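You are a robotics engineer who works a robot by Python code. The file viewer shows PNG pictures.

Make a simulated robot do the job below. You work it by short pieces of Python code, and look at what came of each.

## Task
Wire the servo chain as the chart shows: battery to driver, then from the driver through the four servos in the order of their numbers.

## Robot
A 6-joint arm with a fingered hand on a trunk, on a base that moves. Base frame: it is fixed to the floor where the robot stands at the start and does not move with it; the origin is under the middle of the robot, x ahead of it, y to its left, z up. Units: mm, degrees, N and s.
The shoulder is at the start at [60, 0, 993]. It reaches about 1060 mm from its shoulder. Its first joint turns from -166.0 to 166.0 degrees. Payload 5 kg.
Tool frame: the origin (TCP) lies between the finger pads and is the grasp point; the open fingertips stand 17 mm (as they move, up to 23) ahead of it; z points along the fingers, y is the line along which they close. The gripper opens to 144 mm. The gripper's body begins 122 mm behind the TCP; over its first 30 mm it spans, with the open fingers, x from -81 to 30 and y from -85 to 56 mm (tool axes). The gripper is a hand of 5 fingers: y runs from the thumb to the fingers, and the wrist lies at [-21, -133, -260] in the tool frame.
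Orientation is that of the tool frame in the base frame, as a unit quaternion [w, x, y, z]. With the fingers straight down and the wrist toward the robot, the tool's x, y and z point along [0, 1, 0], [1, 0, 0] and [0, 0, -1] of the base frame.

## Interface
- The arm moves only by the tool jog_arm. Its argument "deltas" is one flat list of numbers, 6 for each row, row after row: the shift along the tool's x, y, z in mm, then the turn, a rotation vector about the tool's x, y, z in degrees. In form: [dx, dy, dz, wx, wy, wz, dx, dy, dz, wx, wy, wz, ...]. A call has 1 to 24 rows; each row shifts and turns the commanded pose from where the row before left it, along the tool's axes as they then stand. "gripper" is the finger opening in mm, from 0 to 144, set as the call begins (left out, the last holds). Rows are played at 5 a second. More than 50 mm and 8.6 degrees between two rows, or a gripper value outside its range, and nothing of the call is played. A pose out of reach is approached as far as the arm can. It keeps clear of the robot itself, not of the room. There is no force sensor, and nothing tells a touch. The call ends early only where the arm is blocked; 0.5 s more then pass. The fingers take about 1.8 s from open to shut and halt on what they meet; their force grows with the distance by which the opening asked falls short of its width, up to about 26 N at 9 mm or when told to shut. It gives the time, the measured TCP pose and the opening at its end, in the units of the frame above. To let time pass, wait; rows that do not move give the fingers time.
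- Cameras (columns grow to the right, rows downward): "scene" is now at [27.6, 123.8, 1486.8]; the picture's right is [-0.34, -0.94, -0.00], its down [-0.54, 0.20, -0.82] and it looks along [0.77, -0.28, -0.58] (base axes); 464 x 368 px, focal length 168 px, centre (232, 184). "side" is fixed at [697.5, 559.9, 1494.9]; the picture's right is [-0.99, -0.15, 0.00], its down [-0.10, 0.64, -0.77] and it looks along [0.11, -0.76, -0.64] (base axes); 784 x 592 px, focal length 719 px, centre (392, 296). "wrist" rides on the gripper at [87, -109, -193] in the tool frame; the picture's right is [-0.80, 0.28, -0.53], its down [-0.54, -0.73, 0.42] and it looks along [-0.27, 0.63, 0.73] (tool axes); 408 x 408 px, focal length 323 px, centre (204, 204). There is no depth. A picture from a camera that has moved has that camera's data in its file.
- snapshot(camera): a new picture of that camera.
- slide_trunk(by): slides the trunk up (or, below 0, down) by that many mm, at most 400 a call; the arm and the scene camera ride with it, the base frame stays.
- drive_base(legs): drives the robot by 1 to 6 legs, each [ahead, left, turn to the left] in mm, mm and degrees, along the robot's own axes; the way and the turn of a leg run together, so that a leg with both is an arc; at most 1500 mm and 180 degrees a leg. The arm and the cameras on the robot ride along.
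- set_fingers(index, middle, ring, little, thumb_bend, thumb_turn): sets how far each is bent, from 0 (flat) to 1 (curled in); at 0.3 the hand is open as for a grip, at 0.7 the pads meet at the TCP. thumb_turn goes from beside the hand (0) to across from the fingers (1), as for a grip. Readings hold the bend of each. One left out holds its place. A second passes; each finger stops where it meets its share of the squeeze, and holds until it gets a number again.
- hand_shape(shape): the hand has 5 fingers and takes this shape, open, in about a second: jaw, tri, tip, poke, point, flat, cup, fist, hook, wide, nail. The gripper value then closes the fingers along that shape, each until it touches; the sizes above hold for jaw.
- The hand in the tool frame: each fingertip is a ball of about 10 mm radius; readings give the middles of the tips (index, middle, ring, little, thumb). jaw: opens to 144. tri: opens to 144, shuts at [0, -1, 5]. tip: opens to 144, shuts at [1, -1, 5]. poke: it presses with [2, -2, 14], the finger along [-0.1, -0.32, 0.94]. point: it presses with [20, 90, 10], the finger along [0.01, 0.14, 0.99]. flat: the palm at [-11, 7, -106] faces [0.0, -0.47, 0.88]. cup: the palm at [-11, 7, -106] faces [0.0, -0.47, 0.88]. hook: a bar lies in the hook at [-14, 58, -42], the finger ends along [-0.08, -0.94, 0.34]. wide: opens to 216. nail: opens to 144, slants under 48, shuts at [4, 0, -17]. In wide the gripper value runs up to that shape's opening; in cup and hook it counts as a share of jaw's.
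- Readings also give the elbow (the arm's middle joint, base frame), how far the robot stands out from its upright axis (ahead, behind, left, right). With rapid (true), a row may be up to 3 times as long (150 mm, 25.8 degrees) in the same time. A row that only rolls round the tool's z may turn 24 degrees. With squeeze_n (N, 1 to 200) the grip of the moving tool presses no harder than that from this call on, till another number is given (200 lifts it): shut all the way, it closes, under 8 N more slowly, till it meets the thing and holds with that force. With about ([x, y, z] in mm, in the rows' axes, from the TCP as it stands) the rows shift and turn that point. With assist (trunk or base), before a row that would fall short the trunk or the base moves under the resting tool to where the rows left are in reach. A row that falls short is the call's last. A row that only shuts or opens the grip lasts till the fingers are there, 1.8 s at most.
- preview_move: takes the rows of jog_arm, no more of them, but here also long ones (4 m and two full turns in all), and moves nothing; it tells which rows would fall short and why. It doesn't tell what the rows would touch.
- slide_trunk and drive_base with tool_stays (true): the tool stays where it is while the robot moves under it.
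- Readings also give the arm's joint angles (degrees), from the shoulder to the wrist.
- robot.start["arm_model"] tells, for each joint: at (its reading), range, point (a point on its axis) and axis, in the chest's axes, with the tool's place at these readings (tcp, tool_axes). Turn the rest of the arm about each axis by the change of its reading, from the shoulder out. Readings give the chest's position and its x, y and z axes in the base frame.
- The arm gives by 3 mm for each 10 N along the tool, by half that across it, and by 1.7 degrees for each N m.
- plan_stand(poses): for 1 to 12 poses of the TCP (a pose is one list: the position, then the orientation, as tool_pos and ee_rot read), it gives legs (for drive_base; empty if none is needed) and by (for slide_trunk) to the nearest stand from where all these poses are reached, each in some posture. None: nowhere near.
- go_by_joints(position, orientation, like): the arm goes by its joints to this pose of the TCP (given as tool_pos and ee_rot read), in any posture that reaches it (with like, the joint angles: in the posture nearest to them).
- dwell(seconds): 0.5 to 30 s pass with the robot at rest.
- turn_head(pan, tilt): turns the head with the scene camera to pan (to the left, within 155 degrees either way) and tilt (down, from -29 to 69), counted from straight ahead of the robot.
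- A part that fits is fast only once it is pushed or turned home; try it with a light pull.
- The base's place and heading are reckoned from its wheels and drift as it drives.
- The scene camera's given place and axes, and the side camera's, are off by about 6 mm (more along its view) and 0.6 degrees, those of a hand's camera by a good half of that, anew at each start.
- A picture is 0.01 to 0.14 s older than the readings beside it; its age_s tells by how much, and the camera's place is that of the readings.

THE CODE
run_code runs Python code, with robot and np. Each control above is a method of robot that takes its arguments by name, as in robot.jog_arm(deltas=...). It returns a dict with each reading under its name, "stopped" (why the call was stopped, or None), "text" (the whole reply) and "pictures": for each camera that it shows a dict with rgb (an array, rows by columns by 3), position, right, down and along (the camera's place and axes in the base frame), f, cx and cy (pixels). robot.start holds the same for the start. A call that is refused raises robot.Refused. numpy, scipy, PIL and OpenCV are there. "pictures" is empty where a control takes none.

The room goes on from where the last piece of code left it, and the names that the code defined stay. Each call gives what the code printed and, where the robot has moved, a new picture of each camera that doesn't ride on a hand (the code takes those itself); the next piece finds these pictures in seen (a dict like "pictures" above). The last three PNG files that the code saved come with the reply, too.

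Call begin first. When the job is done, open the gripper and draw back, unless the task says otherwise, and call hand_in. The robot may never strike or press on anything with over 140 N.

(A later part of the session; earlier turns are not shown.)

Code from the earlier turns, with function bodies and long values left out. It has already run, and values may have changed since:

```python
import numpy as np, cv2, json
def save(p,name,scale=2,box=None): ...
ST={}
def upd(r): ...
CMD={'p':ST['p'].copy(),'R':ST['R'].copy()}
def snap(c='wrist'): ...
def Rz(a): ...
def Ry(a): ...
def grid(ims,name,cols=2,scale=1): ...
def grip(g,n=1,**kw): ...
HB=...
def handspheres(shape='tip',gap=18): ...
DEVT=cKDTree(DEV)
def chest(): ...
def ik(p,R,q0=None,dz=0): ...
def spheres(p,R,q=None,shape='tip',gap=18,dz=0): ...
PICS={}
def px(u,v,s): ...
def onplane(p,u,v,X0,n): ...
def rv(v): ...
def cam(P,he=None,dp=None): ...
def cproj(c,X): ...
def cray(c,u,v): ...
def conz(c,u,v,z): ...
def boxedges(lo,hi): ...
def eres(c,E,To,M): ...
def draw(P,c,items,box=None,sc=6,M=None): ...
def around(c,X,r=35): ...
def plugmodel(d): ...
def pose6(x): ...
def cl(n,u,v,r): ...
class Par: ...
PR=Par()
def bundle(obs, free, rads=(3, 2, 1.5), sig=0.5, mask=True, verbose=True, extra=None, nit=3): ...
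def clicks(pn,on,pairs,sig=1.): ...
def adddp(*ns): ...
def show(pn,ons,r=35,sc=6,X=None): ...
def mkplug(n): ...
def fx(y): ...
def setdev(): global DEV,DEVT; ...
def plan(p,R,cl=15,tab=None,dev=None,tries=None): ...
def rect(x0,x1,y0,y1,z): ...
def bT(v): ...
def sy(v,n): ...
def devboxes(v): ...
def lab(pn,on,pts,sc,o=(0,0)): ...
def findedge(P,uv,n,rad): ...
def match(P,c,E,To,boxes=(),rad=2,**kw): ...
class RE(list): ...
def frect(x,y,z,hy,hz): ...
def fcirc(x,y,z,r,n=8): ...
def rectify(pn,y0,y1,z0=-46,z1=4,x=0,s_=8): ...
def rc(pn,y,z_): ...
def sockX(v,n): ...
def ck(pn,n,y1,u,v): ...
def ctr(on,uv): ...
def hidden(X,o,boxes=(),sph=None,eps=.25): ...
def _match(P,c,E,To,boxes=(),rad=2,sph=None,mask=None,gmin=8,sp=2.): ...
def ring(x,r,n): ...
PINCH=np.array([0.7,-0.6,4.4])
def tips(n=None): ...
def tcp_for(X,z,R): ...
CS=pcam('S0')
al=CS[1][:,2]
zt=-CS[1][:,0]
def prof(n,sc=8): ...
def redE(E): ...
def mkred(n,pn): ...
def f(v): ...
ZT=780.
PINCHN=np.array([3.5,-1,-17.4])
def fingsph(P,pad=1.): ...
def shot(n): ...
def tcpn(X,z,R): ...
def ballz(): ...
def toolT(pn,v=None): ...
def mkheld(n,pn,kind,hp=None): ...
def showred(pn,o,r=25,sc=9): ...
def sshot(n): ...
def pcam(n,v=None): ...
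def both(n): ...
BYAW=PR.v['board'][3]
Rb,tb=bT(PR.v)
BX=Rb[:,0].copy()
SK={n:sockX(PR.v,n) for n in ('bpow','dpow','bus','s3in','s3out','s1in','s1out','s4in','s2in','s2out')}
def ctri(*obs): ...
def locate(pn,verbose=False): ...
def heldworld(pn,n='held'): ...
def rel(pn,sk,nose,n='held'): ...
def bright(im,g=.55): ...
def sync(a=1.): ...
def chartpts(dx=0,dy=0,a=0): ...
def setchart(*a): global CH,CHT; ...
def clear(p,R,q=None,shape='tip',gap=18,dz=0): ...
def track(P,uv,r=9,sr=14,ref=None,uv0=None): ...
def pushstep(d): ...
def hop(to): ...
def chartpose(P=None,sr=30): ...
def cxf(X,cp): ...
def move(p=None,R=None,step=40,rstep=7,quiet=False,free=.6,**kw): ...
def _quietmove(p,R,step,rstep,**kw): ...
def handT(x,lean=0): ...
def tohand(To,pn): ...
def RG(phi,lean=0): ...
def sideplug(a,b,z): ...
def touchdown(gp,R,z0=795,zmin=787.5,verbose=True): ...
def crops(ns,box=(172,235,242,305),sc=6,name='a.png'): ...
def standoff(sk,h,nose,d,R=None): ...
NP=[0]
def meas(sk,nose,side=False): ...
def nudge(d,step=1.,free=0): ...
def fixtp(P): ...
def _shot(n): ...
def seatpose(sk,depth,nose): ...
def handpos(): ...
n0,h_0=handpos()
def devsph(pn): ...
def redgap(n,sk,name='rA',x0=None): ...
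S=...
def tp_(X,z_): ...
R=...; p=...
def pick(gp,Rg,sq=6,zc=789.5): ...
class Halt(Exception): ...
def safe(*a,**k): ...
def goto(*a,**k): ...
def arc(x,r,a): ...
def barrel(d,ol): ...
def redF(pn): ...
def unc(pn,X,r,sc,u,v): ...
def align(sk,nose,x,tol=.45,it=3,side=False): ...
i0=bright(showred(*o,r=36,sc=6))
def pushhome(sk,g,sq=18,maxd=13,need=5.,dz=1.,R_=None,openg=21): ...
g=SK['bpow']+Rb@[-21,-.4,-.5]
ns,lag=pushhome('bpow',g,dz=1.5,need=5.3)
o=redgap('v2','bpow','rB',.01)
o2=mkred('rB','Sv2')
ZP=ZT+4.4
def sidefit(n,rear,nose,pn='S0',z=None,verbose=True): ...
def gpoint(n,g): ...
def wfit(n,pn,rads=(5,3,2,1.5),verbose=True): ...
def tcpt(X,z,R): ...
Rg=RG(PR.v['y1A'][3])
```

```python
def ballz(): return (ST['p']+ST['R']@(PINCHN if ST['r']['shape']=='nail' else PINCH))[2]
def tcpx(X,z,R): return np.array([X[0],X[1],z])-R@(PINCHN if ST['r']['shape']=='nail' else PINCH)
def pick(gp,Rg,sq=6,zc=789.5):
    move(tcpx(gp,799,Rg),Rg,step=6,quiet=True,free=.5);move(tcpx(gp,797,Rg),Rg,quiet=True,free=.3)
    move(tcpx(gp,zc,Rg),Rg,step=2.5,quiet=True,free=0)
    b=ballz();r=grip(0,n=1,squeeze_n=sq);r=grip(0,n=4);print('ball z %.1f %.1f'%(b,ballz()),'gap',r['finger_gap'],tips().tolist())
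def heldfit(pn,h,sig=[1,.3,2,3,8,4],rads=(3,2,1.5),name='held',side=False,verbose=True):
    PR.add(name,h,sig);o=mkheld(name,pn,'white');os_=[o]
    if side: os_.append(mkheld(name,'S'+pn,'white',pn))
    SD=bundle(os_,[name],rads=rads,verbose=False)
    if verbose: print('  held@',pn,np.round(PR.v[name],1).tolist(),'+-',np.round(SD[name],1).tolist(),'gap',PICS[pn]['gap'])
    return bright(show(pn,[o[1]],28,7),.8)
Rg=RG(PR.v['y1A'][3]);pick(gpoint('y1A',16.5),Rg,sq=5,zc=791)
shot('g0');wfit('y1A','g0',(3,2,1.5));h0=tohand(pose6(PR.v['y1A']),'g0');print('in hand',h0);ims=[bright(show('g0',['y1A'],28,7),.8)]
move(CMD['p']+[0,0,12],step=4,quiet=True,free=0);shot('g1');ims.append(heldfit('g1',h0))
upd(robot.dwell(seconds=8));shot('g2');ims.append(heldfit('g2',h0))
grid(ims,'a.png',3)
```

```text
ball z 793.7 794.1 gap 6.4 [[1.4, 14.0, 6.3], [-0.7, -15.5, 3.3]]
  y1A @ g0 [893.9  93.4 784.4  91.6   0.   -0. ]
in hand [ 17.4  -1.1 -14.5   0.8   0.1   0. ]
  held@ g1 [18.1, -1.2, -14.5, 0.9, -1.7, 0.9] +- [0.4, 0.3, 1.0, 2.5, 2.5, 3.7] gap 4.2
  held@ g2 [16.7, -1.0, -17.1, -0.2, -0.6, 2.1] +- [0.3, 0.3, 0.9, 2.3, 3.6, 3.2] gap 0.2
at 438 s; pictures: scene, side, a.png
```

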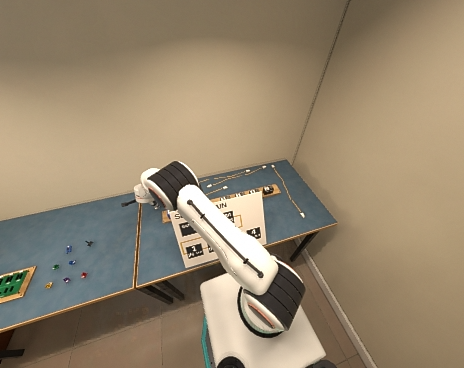

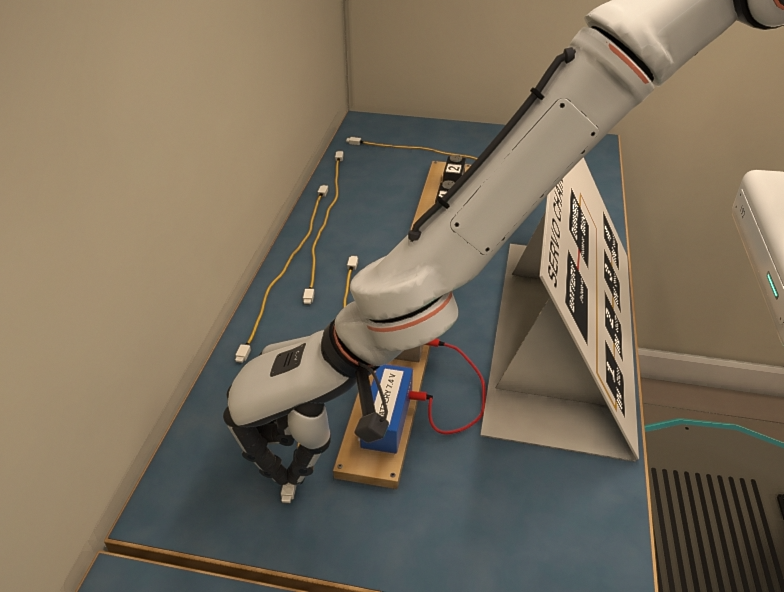

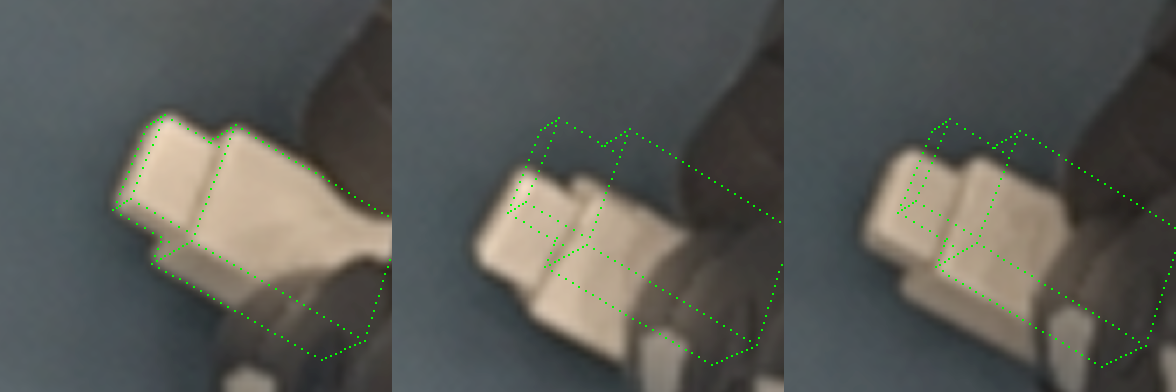

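```python
grip(26);move(CMD['p']+[0,0,45],step=15,quiet=True)
for kw in [dict(index=.55),dict(thumb_bend=.72),dict(thumb_bend=.78),dict(index=.45),dict(thumb_bend=.84),dict(thumb_bend=.9)]:
    r=upd(robot.set_fingers(**kw));print(kw,r['shape'],r['bend'],tips().tolist(),r['finger_gap'])
upd(robot.hand_shape(shape='nail'));grip(25);print(tips().tolist())
```

```text
{'index': 0.55} fingers [0.59, 0.93, 0.95, 0.96, 0.63, 1.0] [[3.8, 29.2, 6.2], [0.4, -24.5, 4.5]] 39.0
{'thumb_bend': 0.72} fingers [0.55, 0.93, 0.95, 0.96, 0.69, 1.0] [[7.7, 35.7, 5.8], [0.6, -10.3, 3.6]] 32.2
{'thumb_bend': 0.78} fingers [0.55, 0.93, 0.95, 0.96, 0.77, 1.0] [[8.8, 36.9, 6.7], [5.1, 9.2, -4.5]] 14.7
{'index': 0.45} fingers [0.49, 0.93, 0.95, 0.96, 0.77, 1.0] [[7.6, 46.9, 5.5], [6.1, 9.7, -4.4]] 23.7
{'thumb_bend': 0.84} fingers [0.46, 0.93, 0.95, 0.96, 0.83, 1.0] [[7.5, 52.3, 6.0], [7.4, 21.9, -11.4]] 20.1
{'thumb_bend': 0.9} fingers [0.45, 0.93, 0.95, 0.96, 0.94, 0.99] [[7.6, 55.6, 5.6], [7.0, 29.2, -17.4]] 19.7
[[3.0, 22.7, -14.6], [2.6, -24.2, -16.8]]
at 452 s; pictures: scene, side
```

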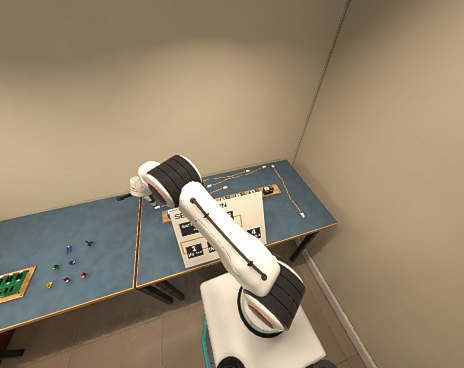

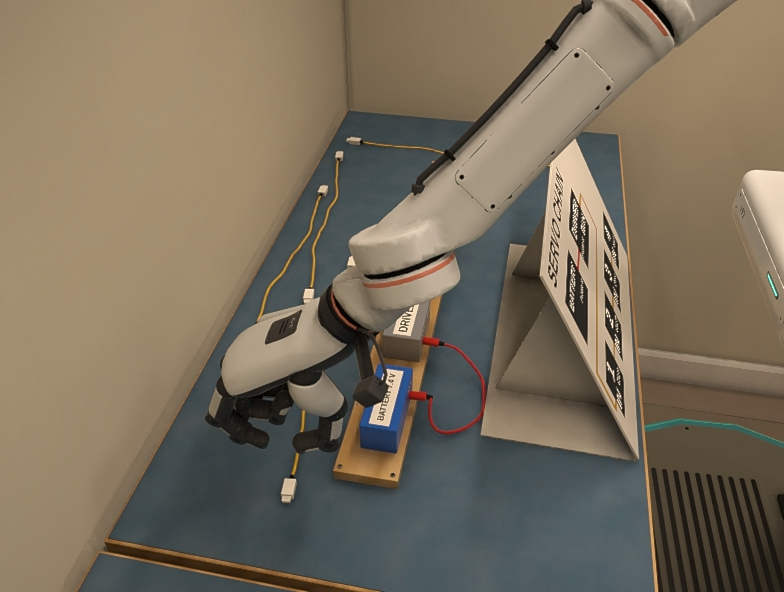

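```python
def prepick(n,g,openg=25,rev=False,z=806):
    To=pose6(PR.v[n]);R=RG(PR.v[n][3]-(180 if rev else 0))
    move(tcpx(gpoint(n,g+(8 if not rev else 0)),z,R),R,step=15,quiet=True)
    shot('w1');wfit(n,'w1');return RG(PR.v[n][3]-(180 if rev else 0))
def dopick(n,g,Rg,sq=6,zc=789.3,lift=14):
    pick(gpoint(n,g),Rg,sq=sq,zc=zc)
    shot('g0');wfit(n,'g0',(3,2,1.5));h0=tohand(pose6(PR.v[n]),'g0');print('in hand',h0);ims=[bright(show('g0',[n],28,7),.8)]
    move(CMD['p']+[0,0,lift],step=4,quiet=True,free=0);shot('g1');ims.append(heldfit('g1',h0));return h0,ims
Rg=prepick('y1A',15,z=815)
h0,ims=dopick('y1A',15,Rg)
upd(robot.dwell(seconds=5));shot('g2');ims.append(heldfit('g2',h0))
grid(ims,'a.png',3)
```

```text
y1A @ w1 [890.3  94.1 784.4  93.2   0.   -0. ]
ball z 790.5 791.6 gap 10.6 [[5.7, 14.0, -16.6], [2.6, -17.3, -18.6]]
  y1A @ g0 [892.3  94.4 784.4  92.8   0.   -0. ]
in hand [17.1 -1.  10.6 -0.4  0.   0.2]
  held@ g1 [17.2, -1.0, 10.1, -1.1, 0.6, 0.2] +- [0.2, 0.3, 0.5, 0.7, 0.9, 1.2] gap 9.8
  held@ g2 [17.2, -1.0, 10.1, -1.1, 0.6, 0.2] +- [0.2, 0.3, 0.5, 0.7, 0.9, 1.2] gap 9.8
at 464 s; pictures: scene, side, a.png
```

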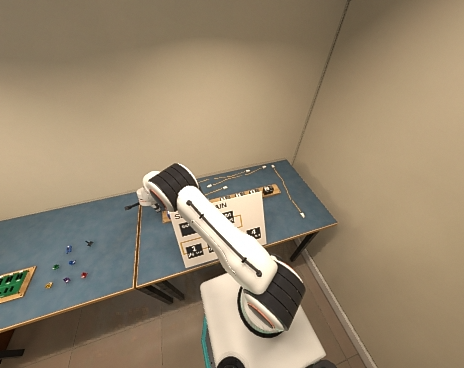

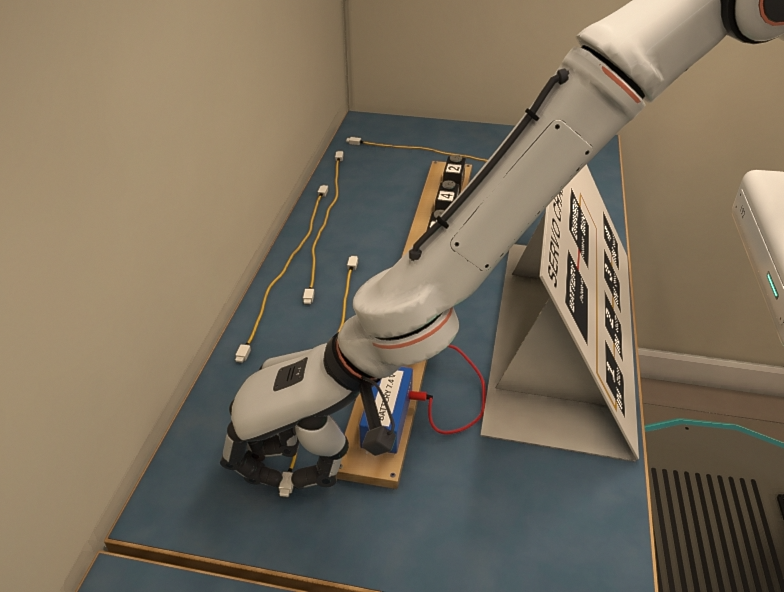

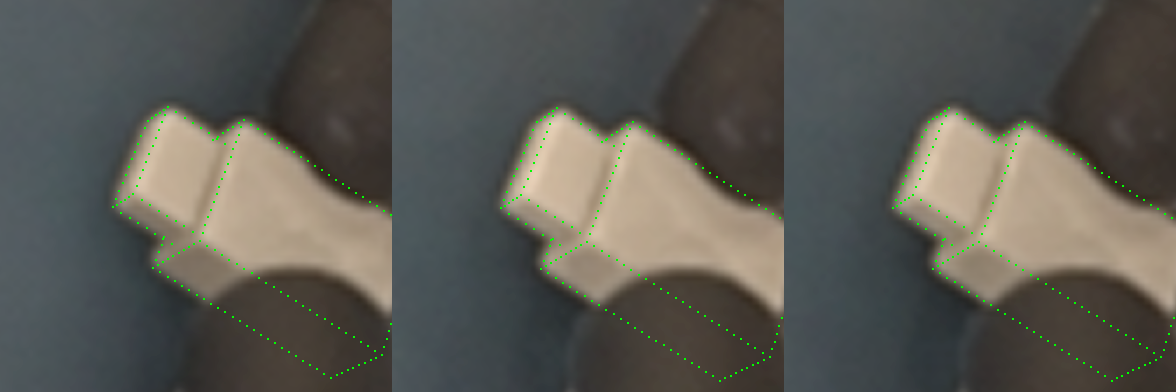

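```python
hh=PR.v['held'].copy();Ri=RG(BYAW-hh[3])
ps=standoff('bus',hh,7,14,Ri)
safe([(np.array([893,40,880.]),RG(85)),(np.array([850,-90,920.]),RG(50)),(np.array([770,-190,920.]),RG(10)),(ps+[-12,-10,85],Ri),(ps+[-6,0,15],Ri),(ps,Ri)],cl=6,step=14,rstep=4)
upd(robot.dwell(seconds=1))
both('m5');locate('m5',True);devsph('m5')
i0=heldfit('m5',hh,sig=[1,.6,1,3,8,4]);rel('m5','bus',7);print(tips().tolist())
o2=mkheld('held','Sm5','white','m5')
grid([i0,bright(show('Sm5',[o2[1]],28,7))],'a.png',2)
```

```text
{'chart': 53, 'dev': 51, 'table': 32, 'wall': 102, 'rwall': 693, 'jump': 3, 'err': np.float64(0.0), 'j6': 22} [-29.2  47.1   0.   85.  -59.9  28.9  70.8]
{'chart': 100, 'dev': 60, 'table': 114, 'wall': 108, 'rwall': 659, 'jump': 6, 'err': np.float64(0.0), 'j6': 32} [-25.9  37.3   0.   95.8 -66.2  50.4  91.3]
{'chart': 62, 'dev': 82, 'table': 147, 'wall': 162, 'rwall': 637, 'jump': 4, 'err': np.float64(0.0), 'j6': 54} [-22.3  34.2   0.  101.2 -62.1  72.  108.6]
{'chart': 0, 'dev': 67, 'table': 119, 'wall': 207, 'rwall': 614, 'jump': 4, 'err': np.float64(0.0), 'j6': 72} [-22.7  33.1   0.  108.5 -58.5  72.8 120. ]
{'chart': 8, 'dev': 27, 'table': 49, 'wall': 224, 'rwall': 617, 'jump': 3, 'err': np.float64(0.0), 'j6': 67} [-23.4  42.6   0.  105.  -58.5  67.4 126.7]
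{'chart': 17, 'dev': 21, 'table': 34, 'wall': 218, 'rwall': 625, 'jump': 2, 'err': np.float64(0.0), 'j6': 67} [-23.2  45.1   0.  103.3 -58.7  66.6 127.4]
NOT MOVED
Traceback (most recent call last):
  File "code92", line 3, in <module>
    safe([(np.array([893,40,880.]),RG(85)),(np.array([850,-90,920.]),RG(50)),(np.array([770,-190,920.]),RG(10)),(ps+[-12,-10,85],Ri),(ps+[-6,0,15],Ri),(ps,Ri)],cl=6,step=14,rstep=4)
    ~~~~^^^^^^^^^^^^^^^^^^^^^^^^^^^^^^^^^^^^^^^^^^^^^^^^^^^^^^^^^^^^^^^^^^^^^^^^^^^^^^^^^^^^^^^^^^^^^^^^^^^^^^^^^^^^^^^^^^^^^^^^^^^^^^^^^^^^^^^^^^^^^^^^^^^^^^^^^^^^^^^^^^^^^^^^^^^^^
  File "code78", line 4, in safe
    if not _safe(*a,**k): raise Halt('safe')
                          ^^^^^^^^^^^^^^^^^^
Halt: safe
at 464 s; pictures: none, as the robot has not moved
```

```python
def alley(ps,Ri): return [(ps+[12,0,85],Ri@Ry(-12)),(ps+[-2,0,35],Ri@Ry(-6)),(ps,Ri)]
safe([(np.array([893,40,880.]),RG(85)),(np.array([850,-90,920.]),RG(50)),(np.array([780,-190,915.]),RG(10,6))]+alley(ps,Ri),cl=6,step=14,rstep=4)
upd(robot.dwell(seconds=1))
def standcheck(sk,hh,pn='m5'):
    both(pn);locate(pn);devsph(pn)
    i0=heldfit(pn,hh,sig=[1,.6,1,3,8,4]);d,a=rel(pn,sk,7);print(tips().tolist())
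    o2=mkheld('held','S'+pn,'white',pn)
    grid([i0,bright(show('S'+pn,[o2[1]],28,7))],'a.png',2);return d,a
d,a=standcheck('bus',hh)
```

```text
at [ 719.3 -197.4  806. ] err [-0.5 -0.  -1. ] [-0.  -0.3 -0.2] gap 9.7 J [-23.3, 45.2, 0.0, 103.5, -58.9, 66.3, 128.2]
  held@ m5 [17.5, -1.0, 10.0, -1.8, 1.4, 2.7] +- [0.3, 0.4, 0.6, 1.1, 1.3, 2.1] gap 9.7
m5 tip rel socket (in,left,up) [-13.85, 1.56, -1.08] yaw,pitch,roll [-0.9, 1.1, 2.9]
[[5.8, 14.7, -15.6], [2.6, -17.3, -18.6]]
at 477 s; pictures: scene, side, a.png
```

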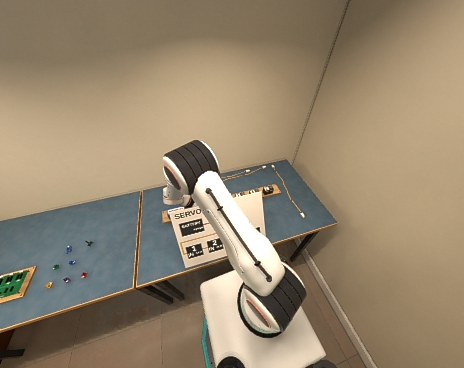

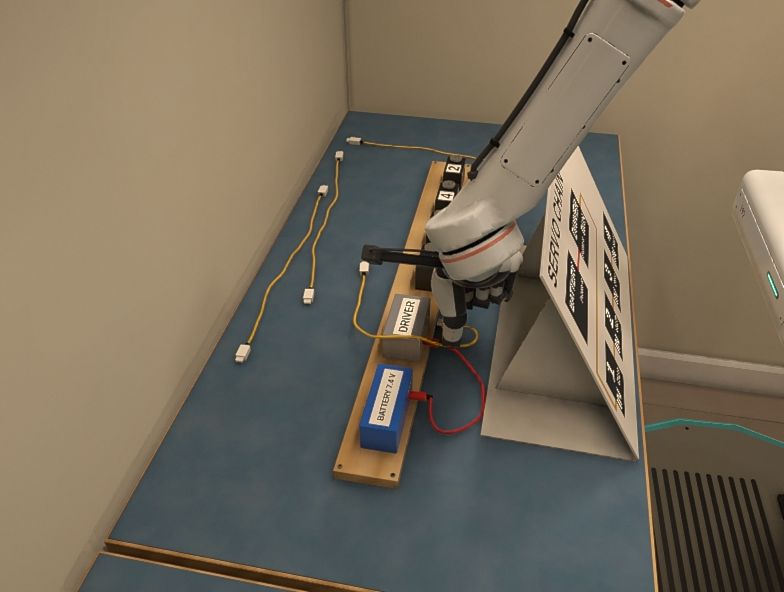

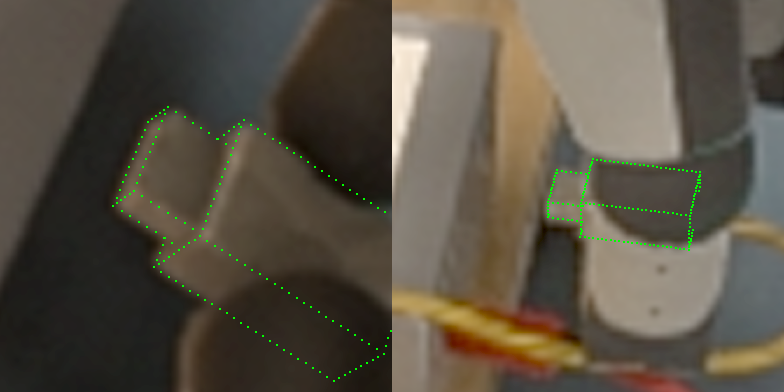

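```python
hh=PR.v['held'].copy();hh[5]=1.
safe([(ps+[-2,0,35],Ri@Ry(-6)),(ps+[14,0,85],Ri@Ry(-12)),(np.array([810,-270,1020.]),Ri@Ry(-8)),(np.array([830,-320,1090.]),Ri@Ry(-5)),(np.array([790,-285,990.]),Ri@Ry(-8))]+alley(ps+[-4,-55,0],Ri)+[(ps,Ri)],cl=6,step=14,rstep=4)
upd(robot.dwell(seconds=1))
d,a=standcheck('bus',hh);save(PICS['Sm5'],'b.png',4,(330,230,520,400))
```

```text
at [ 718.9 -196.9  806.7] err [-0.9  0.5 -0.3] [-0.2 -0.2 -0.2] gap 9.6 J [-23.4, 45.2, 0.0, 103.3, -58.9, 66.8, 127.8]
  held@ m5 [17.6, -0.8, 9.6, -1.0, 3.1, 3.0] +- [0.3, 0.4, 0.6, 1.1, 1.5, 2.3] gap 9.6
m5 tip rel socket (in,left,up) [-14.55, 1.34, -1.26] yaw,pitch,roll [0.0, 3.0, 3.1]
[[5.8, 14.7, -15.6], [2.6, -17.3, -18.6]]
at 493 s; pictures: scene, side, a.png, b.png
```

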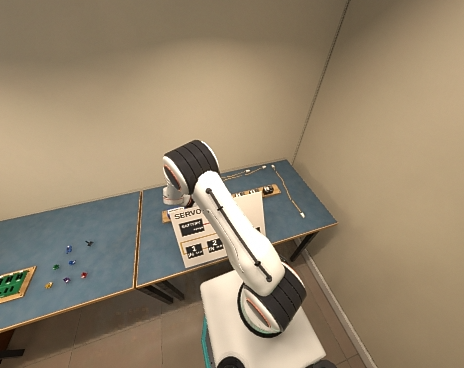

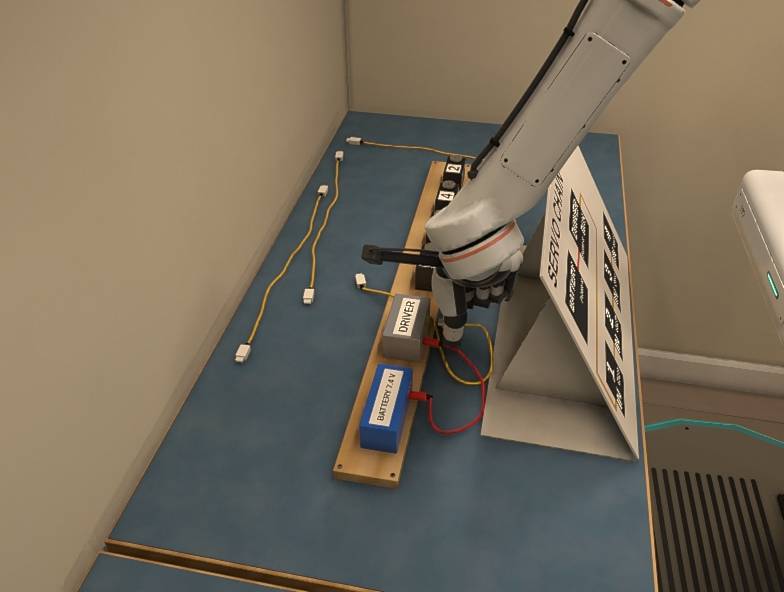

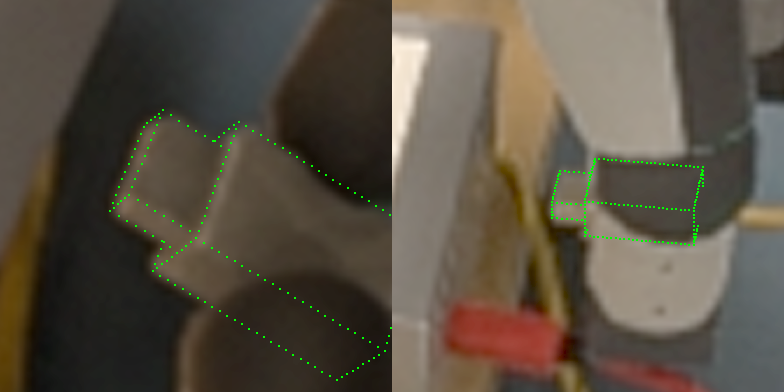

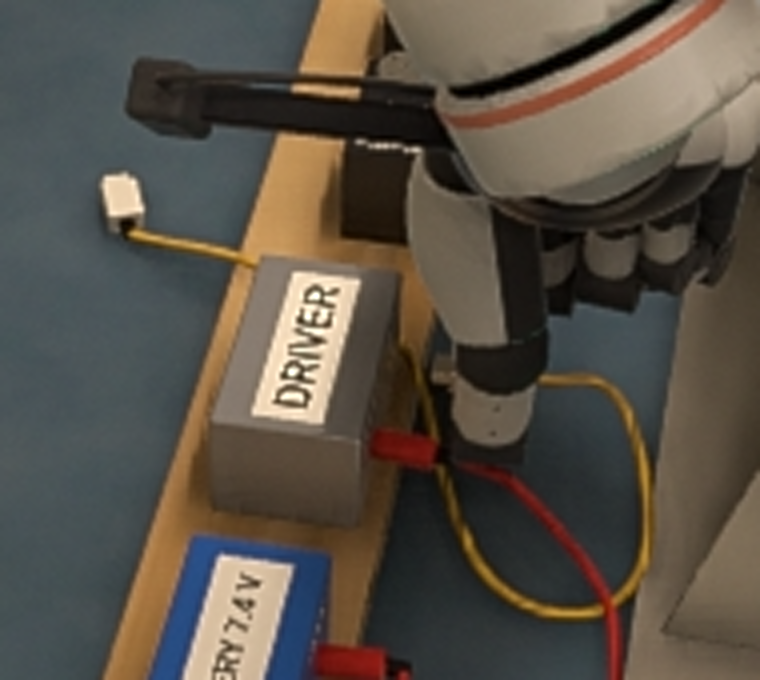

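```python
def advance(sk,n_=5,st=1.6,nose=7,hold=True):
    ns=[]
    for i in range(n_):
        nudge([st,0,0],1);NP[0]+=1;n='k%d'%NP[0];shot(n);locate(n);ns.append(n)
        R,t=heldworld(n);d=Rb.T@(t+R[:,0]*nose-SK[sk])
        devsph(n);PR.add('h2',PR.v['held'],[3,.6,1,3,5,3]);o=mkheld('h2',n,'white');bundle([o],['h2'],rads=(2.5,1.5),verbose=False)
        print(' tip',np.round(d,1).tolist(),'lag',Rb.T@(ST['p']-CMD['p']),'shift in hand',np.round(PR.v['h2']-PR.v['held'],1).tolist(),ST['r']['finger_gap'])
    return ns
n,d=align('bus',7,-6,tol=.6);n,d=align('bus',7,-2.5)
ns=advance('bus',5)
crops([n]+ns[::2],(160,225,245,305),5)
```

```text
k40 tip rel socket (in,left,up) [-14.55, 1.34, -1.26] yaw,pitch,roll [0.0, 3.0, 3.1]
k41 tip rel socket (in,left,up) [-6.24, -0.05, 0.12] yaw,pitch,roll [-0.0, 3.0, 3.1]
k42 tip rel socket (in,left,up) [-6.23, -0.03, 0.15] yaw,pitch,roll [-0.0, 3.0, 3.1]
k43 tip rel socket (in,left,up) [-1.83, 0.42, 0.8] yaw,pitch,roll [0.0, 3.0, 3.2]
k44 tip rel socket (in,left,up) [-2.24, 0.39, -0.52] yaw,pitch,roll [-0.0, 3.0, 3.1]
k45 tip rel socket (in,left,up) [-3.14, -0.19, -0.73] yaw,pitch,roll [-0.0, 3.0, 3.1]
 tip [-1.0, 0.2, -0.4] lag [0.4 0.  0.2] shift in hand [-0.0, -0.0, 0.0, 0.4, -0.7, -0.4] 9.6
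 tip [-0.6, -0.3, -0.1] lag [-0.4  1.1  0.2] shift in hand [0.3, 0.0, -0.1, 0.2, -0.5, -1.7] 9.6
 tip [1.1, -0.7, 0.0] lag [ 0.2  0.1 -0.3] shift in hand [-0.4, 0.2, -0.4, 1.4, 0.5, -1.0] 9.6
 tip [2.5, -0.2, 0.3] lag [-1.   0.3  0.8] shift in hand [-0.5, 0.1, -0.2, 0.9, 0.8, -1.8] 9.6
 tip [3.3, -0.2, -0.2] lag [-0.8  0.3  0.1] shift in hand [-1.2, 0.1, -0.1, 0.9, 0.6, -0.8] 9.6
at 499 s; pictures: scene, side, a.png
```

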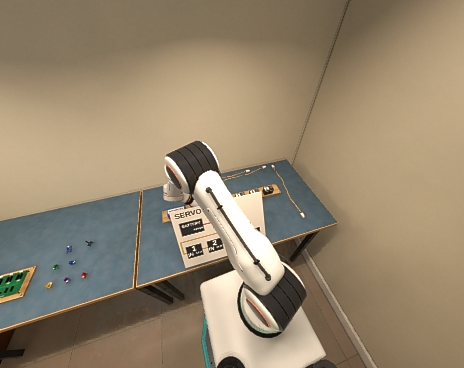

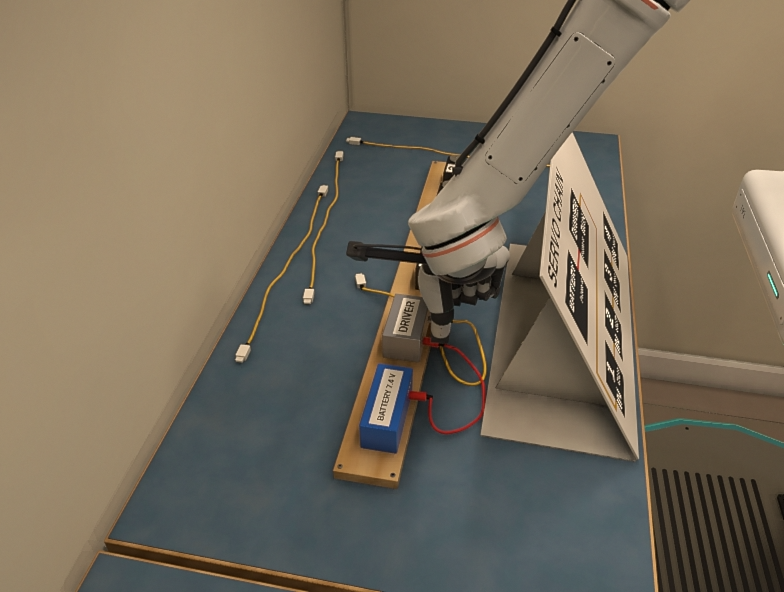

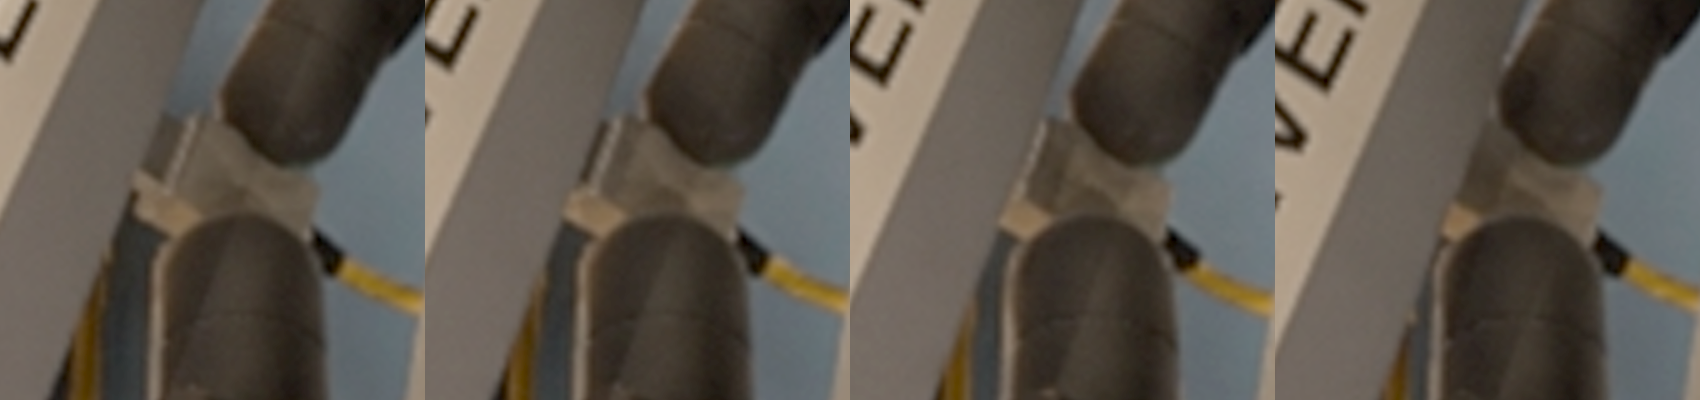

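```python
grip(0,n=2,squeeze_n=14)
ns=advance('bus',5,1.5)
crops(ns[1:],(160,225,245,305),5)
```

```text
tip [4.3, -0.2, 0.2] lag [-0.9 -0.   0.2] shift in hand [-1.0, 0.0, 0.0, -0.6, 0.5, -0.5] 9.0
 tip [5.2, -0.5, 0.2] lag [-2.5  0.6 -0.2] shift in hand [-1.1, -0.0, 0.1, -0.2, 0.9, -0.2] 9.0
 tip [6.2, -0.4, 0.5] lag [-4.  -1.3  1.5] shift in hand [0.4, 0.0, -0.0, 0.0, -0.1, 0.0] 9.0
 tip [6.8, -0.3, 0.2] lag [-4.5 -0.6 -0.5] shift in hand [0.2, -0.0, 0.1, 0.4, 0.8, -0.0] 8.9
 tip [8.8, -0.5, 0.6] lag [-4.2 -0.7 -0.1] shift in hand [-0.0, -0.0, 0.0, 0.0, 0.0, 0.0] 9.1
at 503 s; pictures: scene, side, a.png
```

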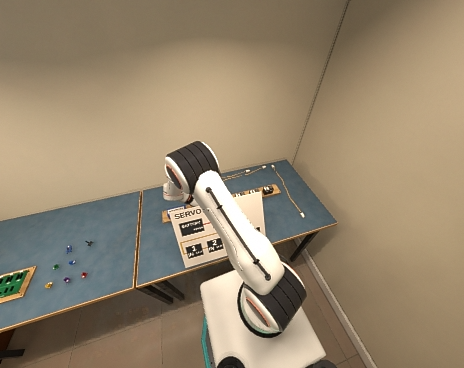

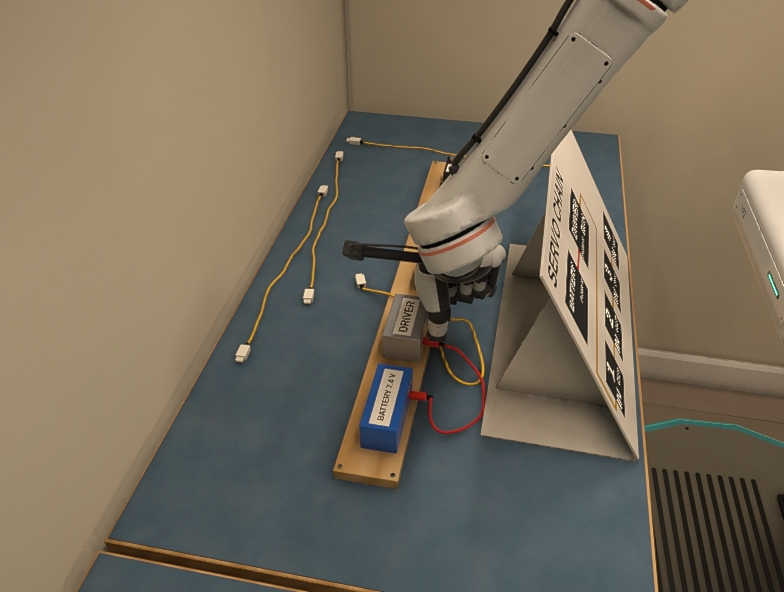

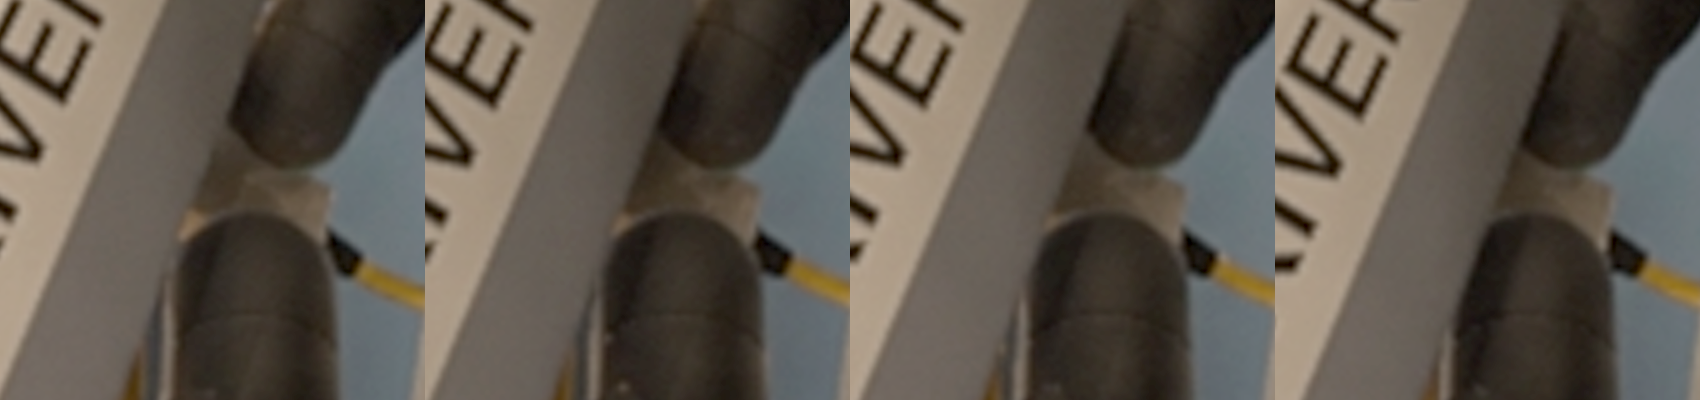

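```python
ns=advance('bus',1,1.5)
def whitegap(sk,pn,x0=-1,name='seat',side=True):
    devsph(pn);PR.add(name,[*(SK[sk]+BX*x0),BYAW,0,0],[4,.3,.3,3,3,2]);mkplug(name)
    os_=[(pn,name)]
    bundle(os_,[name],rads=(5,3,2,1.5),verbose=False);d=Rb.T@(PR.v[name][:3]-SK[sk])
    print('  ',sk,'shoulder',np.round(d,2).tolist(),'yaw,pitch,roll',np.round(PR.v[name][3:]-[BYAW,0,0],1).tolist())
    ims=[bright(show(pn,[name],36,6),.7)]
    if 'S'+pn in PICS: ims.append(bright(show('S'+pn,[name],24,9),.7))
    return d,ims
def release(back=4,openg=23):
    nudge([-back,0,0],1);grip(openg,n=2);nudge([-5,0,10],4);nudge([-12,0,16],8,free=.6)
release(4.5)
both('v2');locate('v2');d,ims=whitegap('bus','v2');grid(ims,'a.png',2)
```

```text
tip [9.9, -0.2, 0.2] lag [-3.1 -0.4  0.3] shift in hand [-2.0, -0.1, 0.2, 0.0, 1.8, -0.3] 9.2
   bus shoulder [-0.39, -0.2, 0.13] yaw,pitch,roll [2.7, 1.9, 3.1]
at 509 s; pictures: scene, side, a.png
```

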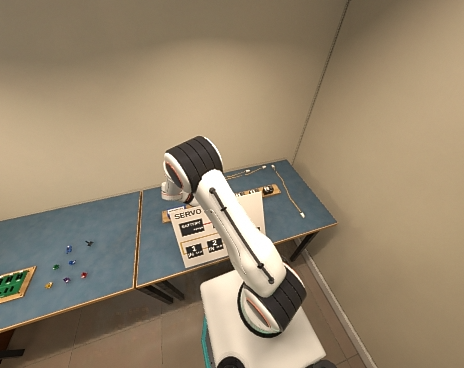

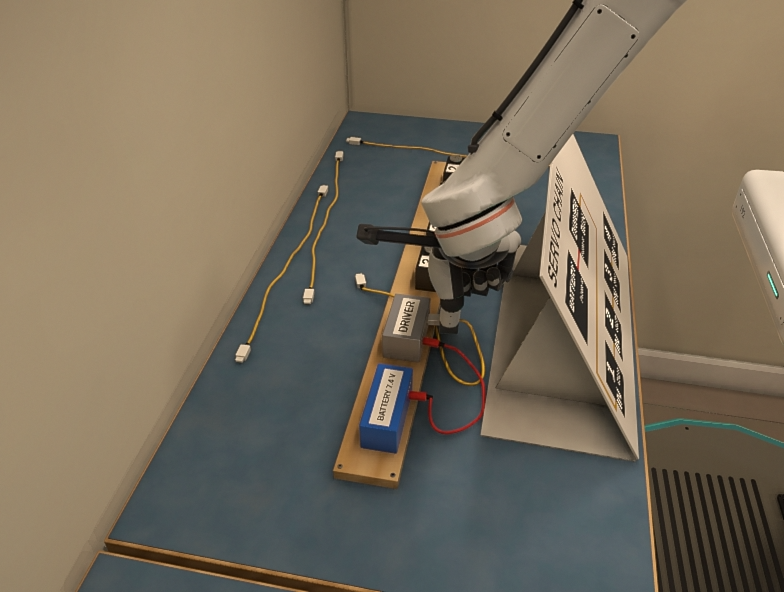

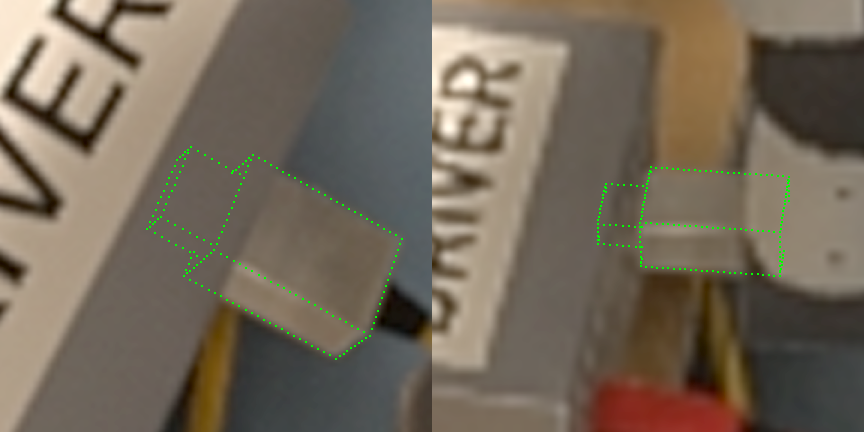

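```python
safe([(CMD['p']+[25,-10,60],RG(BYAW,10)),(np.array([830,-200,930.]),RG(BYAW,0))],cl=6)
upd(robot.hand_shape(shape='tip'));grip(30,squeeze_n=10)
TD=[]
def sf(**kw):
    r=upd(robot.set_fingers(**kw));return r
for bt in (.66,.70,.73,.75,.77,.75,.73,.70,.66):
    sf(index=.565,thumb_bend=bt);upd(robot.dwell(seconds=.7));t_=tips();TD.append((bt,t_));print(bt,ST['r']['bend'][0],ST['r']['bend'][4],t_.tolist(),round(np.linalg.norm(t_[0]-t_[1]),1))
    if bt==.75: shot('f75')
    if bt==.66: shot('f66')
crops(['f66','f75'],(150,190,290,330),3)
```

```text
at [ 831.8 -200.2  930.4] err [ 1.8 -0.2  0.4] [ 0.   0.1 -0.3] gap 23.2 J [-18.9, 44.8, 0.0, 80.8, -61.1, 87.7, 102.8]
0.66 0.56 0.66 [[9.5, 35.4, 5.8], [0.7, -19.1, 5.0]] 55.2
0.7 0.56 0.69 [[9.5, 35.4, 5.8], [1.9, -11.2, 3.4]] 47.3
0.73 0.56 0.74 [[9.5, 35.4, 5.8], [2.9, -2.3, 1.3]] 38.5
0.75 0.56 0.75 [[9.5, 35.4, 5.8], [4.2, 1.9, -1.4]] 34.7
0.77 0.56 0.76 [[9.5, 35.4, 5.8], [6.0, 7.4, -3.1]] 29.6
0.75 0.56 0.75 [[9.5, 35.4, 5.8], [4.3, 2.3, -0.9]] 34.2
0.73 0.56 0.74 [[9.5, 35.4, 5.8], [2.6, -3.5, 1.0]] 39.8
0.7 0.56 0.7 [[9.5, 35.4, 5.8], [0.6, -10.8, 3.7]] 47.1
0.66 0.56 0.65 [[9.5, 35.4, 5.8], [0.4, -18.9, 3.8]] 55.1
at 529 s; pictures: scene, side, a.png
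```

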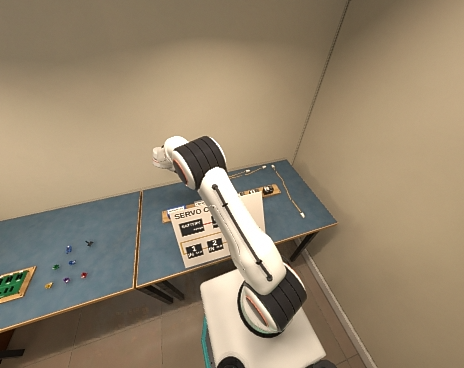

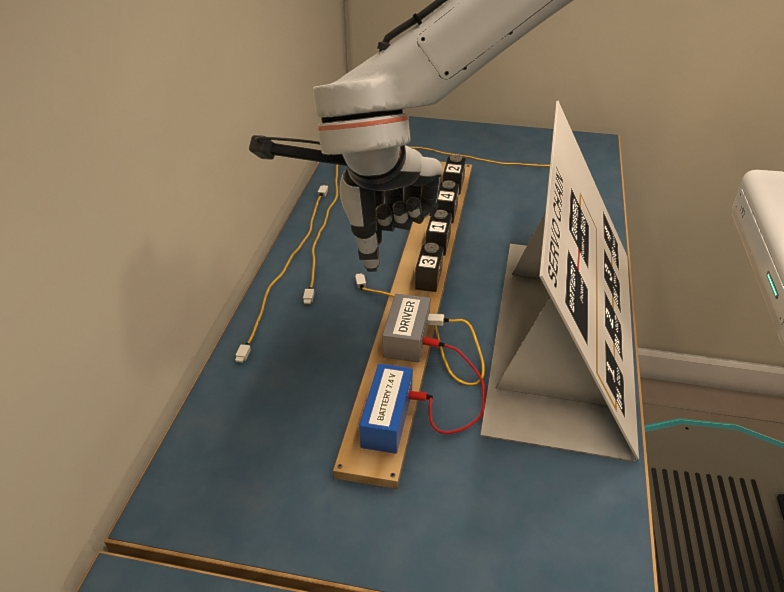

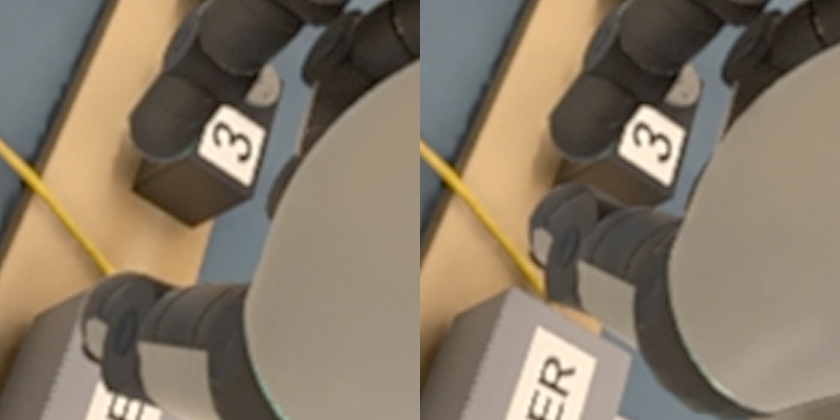

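```python
yG=np.array([3.5,29.7,9.]);yG/=np.linalg.norm(yG);xG=np.array([1.,0,0]);xG-=yG*(xG@yG);xG/=np.linalg.norm(xG)
GR_=np.stack([xG,yG,np.cross(xG,yG)],1);IDX=np.array([8.8,35.2,6.])
def RO(phi,lean=0): return RG(phi,lean)@GR_.T
def tcpi(X,R): return np.array(X,float)-R@IDX
_hs=handspheres
def handspheres(shape='tip',gap=18):
    if shape!='fingers': return _hs(shape,gap)
    return np.array(HB+[(9,36,6,9.5),(9,46,-18,11),(8,54,-42,12),(2,-8,2,10.5),(1,-26,-25,13),(5,7,-3,10.5)],float)
def ogrip(plugX,yaw=None,g=17,dz=2.5,sq=12,first=True):
    yaw=BYAW if yaw is None else yaw
    R=RO(yaw);Rp_=Rz(yaw);I=np.array(plugX)+Rp_@[-g,-7.1-8.3,dz]
    pre=tcpi(I+Rp_@[0,-2.2,0],R)
    if first: safe([(pre+[14,0,85],RO(yaw,10)),(pre+[2,0,30],RO(yaw,4)),(pre+[0,0,18],R)],cl=5,step=25)
    move(pre+[0,0,16],R,quiet=True);move(pre,R,step=4,quiet=True,free=.3);move(tcpi(I,R),R,step=1.5,quiet=True,free=0)
    upd(robot.jog_arm(deltas=[0.]*6,squeeze_n=sq))
    sf(thumb_bend=.9);upd(robot.dwell(seconds=1.));t_=tips();print('ogrip',ST['r']['bend'],t_.tolist(),round(np.linalg.norm(t_[0]-t_[1]),1))
sf(thumb_bend=.70)
ogrip(SK['bus']-BX*.3)
n0,h_0=handpos();ns=[n0]
for i in range(4):
    nudge([1.5,0,0],1);n,h_=handpos();ns.append(n);print('  cmd',1.5*(i+1),'hand',np.round(h_-h_0,2),tips().tolist())
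crops([ns[0],ns[2],ns[4]],(150,200,250,300),5)
```

```text
{'chart': 66, 'dev': 40, 'table': 105, 'wall': 112, 'rwall': 636, 'jump': 7, 'err': np.float64(0.0), 'j6': 94} [-26.8  55.2   0.   75.3 -74.8 114.4  96.5]
{'chart': 47, 'dev': 5, 'table': 50, 'wall': 149, 'rwall': 661, 'jump': 6, 'err': np.float64(0.0), 'j6': 103} [-28.3  57.    0.   81.2 -70.4 102.9 112.5]
{'chart': 32, 'dev': 4, 'table': 38, 'wall': 181, 'rwall': 661, 'jump': 8, 'err': np.float64(0.0), 'j6': 98} [-29.1  56.6   0.   84.2 -69.7  98.4 120. ]
NOT MOVED
Traceback (most recent call last):
  File "code99", line 18, in <module>
    ogrip(SK['bus']-BX*.3)
    ~~~~~^^^^^^^^^^^^^^^^^
  File "code99", line 13, in ogrip
    if first: safe([(pre+[14,0,85],RO(yaw,10)),(pre+[2,0,30],RO(yaw,4)),(pre+[0,0,18],R)],cl=5,step=25)
              ~~~~^^^^^^^^^^^^^^^^^^^^^^^^^^^^^^^^^^^^^^^^^^^^^^^^^^^^^^^^^^^^^^^^^^^^^^^^^^^^^^^^^^^^^
  File "code78", line 4, in safe
    if not _safe(*a,**k): raise Halt('safe')
                          ^^^^^^^^^^^^^^^^^^
Halt: safe
at 530 s; pictures: scene, side
```

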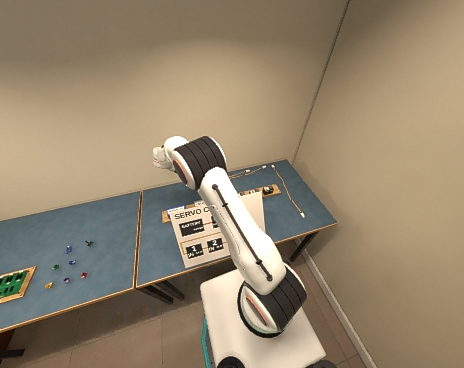

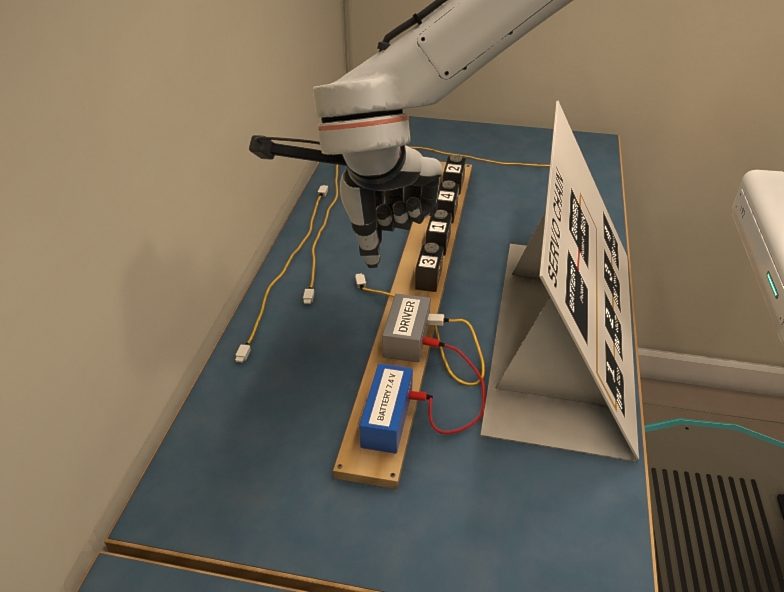

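```python
for sk in ('bus','s1in','s2in','s3in','s4out'):
    s_=''
    for lean in (0,-4,-8):
        R=RO(BYAW,lean);o_=[]
        for x in (-17.5,-38):
            p=tcpi(SK[sk]+Rb@[x,-15.4,2.5],R);q,e=ik(p,R);m=clear(p,R,q,'fingers');o_.append((m['chart'],m['dev']))
        s_+=f' | lean {lean}: {o_} J7 {q[6]:.0f}'
    print(sk,s_)
R=RO(BYAW);p=tcpi(SK['bus']+Rb@[-17.5,-15.4,2.5],R);S=spheres(p,R,None,'fingers');d=DEVT.query(S[:,:3])[0]-S[:,3]
for i in np.argsort(d)[:4]: print(d[i].round(1),Rb.T@(S[i,:3]-SK['bus']),S[i,3])
```

```text
bus  | lean 0: [(22, -2), (12, 14)] J7 124 | lean -4: [(14, -1), (6, 17)] J7 130 | lean -8: [(7, 1), (2, 20)] J7 136
s1in  | lean 0: [(28, -1), (12, 15)] J7 131 | lean -4: [(20, 0), (2, 18)] J7 138 | lean -8: [(8, 2), (-11, 21)] J7 145
s2in  | lean 0: [(29, 0), (15, 16)] J7 132 | lean -4: [(20, 1), (2, 19)] J7 139 | lean -8: [(7, 3), (-11, 22)] J7 146
s3in  | lean 0: [(25, -2), (15, 15)] J7 129 | lean -4: [(17, 0), (2, 17)] J7 135 | lean -8: [(7, 1), (-12, 20)] J7 141
Traceback (most recent call last):
  File "code100", line 6, in <module>
    p=tcpi(SK[sk]+Rb@[x,-15.4,2.5],R);q,e=ik(p,R);m=clear(p,R,q,'fingers');o_.append((m['chart'],m['dev']))
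           ~~^^^^
KeyError: 's4out'
at 530 s; pictures: none, as the robot has not moved
```

```python
SK['s4out']=sockX(PR.v,'s4out')
R=RO(BYAW);p=tcpi(SK['bus']+Rb@[-17.5,-15.4,2.5],R);S=spheres(p,R,None,'fingers');d=DEVT.query(S[:,:3])[0]-S[:,3]
for i in np.argsort(d)[:4]: print(d[i].round(1),Rb.T@(S[i,:3]-SK['bus']),S[i,3],handspheres('fingers')[i])
sf(thumb_bend=.76)
# view of the offset pinch from the side camera, in profile
xt=al;Rv=np.stack([xt,np.cross(zt,xt),zt],1) if False else None
zt0=-CS[1][:,0];al=CS[1][:,2];Rv=np.stack([al,np.cross(zt0,al),zt0],1);pv=CS[0]+al*330
safe([(np.array([830,60,1120.]),RG(70)),(pv,Rv)],cl=20)
def prof2(sc=5):
    P=snap('side');yy,zz=np.meshgrid(np.arange(-90,80,1/sc),np.arange(-110,25,1/sc))
    X=np.stack([np.full_like(yy,5),yy,zz],-1)@ST['R'].T+ST['p'];uv=(cproj(CS,X)-.5).astype(np.float32)
    im=bright(cv2.remap(P['rgb'],uv[...,0],uv[...,1],cv2.INTER_CUBIC),.6)
    for y in range(-80,80,10):
        for z_ in range(-100,21,10): cv2.circle(im,(int((y+90)*sc),int((z_+110)*sc)),2,(0,255,0) if (y or z_) else (255,0,0),-1)
    for t_ in tips(): cv2.circle(im,(int((t_[1]+90)*sc),int((t_[2]+110)*sc)),int(10*sc),(255,255,0),1)
    return im
save(prof2(),'a.png',1);print(tips().tolist())
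```

```text
-2.2 [-12.6  88.7  24.4] 14.0 [  2. -58. -45.  14.]
-0.4 [-11.4  99.6  47.2] 22.0 [  2. -62. -70.  22.]
4.0 [-17.7  52.6  14.5] 13.0 [  1. -26. -25.  13.]
6.1 [-17.7 -18.8  28.6] 11.0 [  9.  46. -18.  11.]
at [ 728.7  310.4 1286.2] err [-0.6 -2.4 -0.5] [0.2 0.2 0.1] gap 16.3 J [-61.2, 16.9, 0.0, 92.9, -76.5, 29.6, -61.6]
[[9.5, 35.4, 5.8], [5.8, 5.1, -1.8]]
at 541 s; pictures: scene, side, a.png
```

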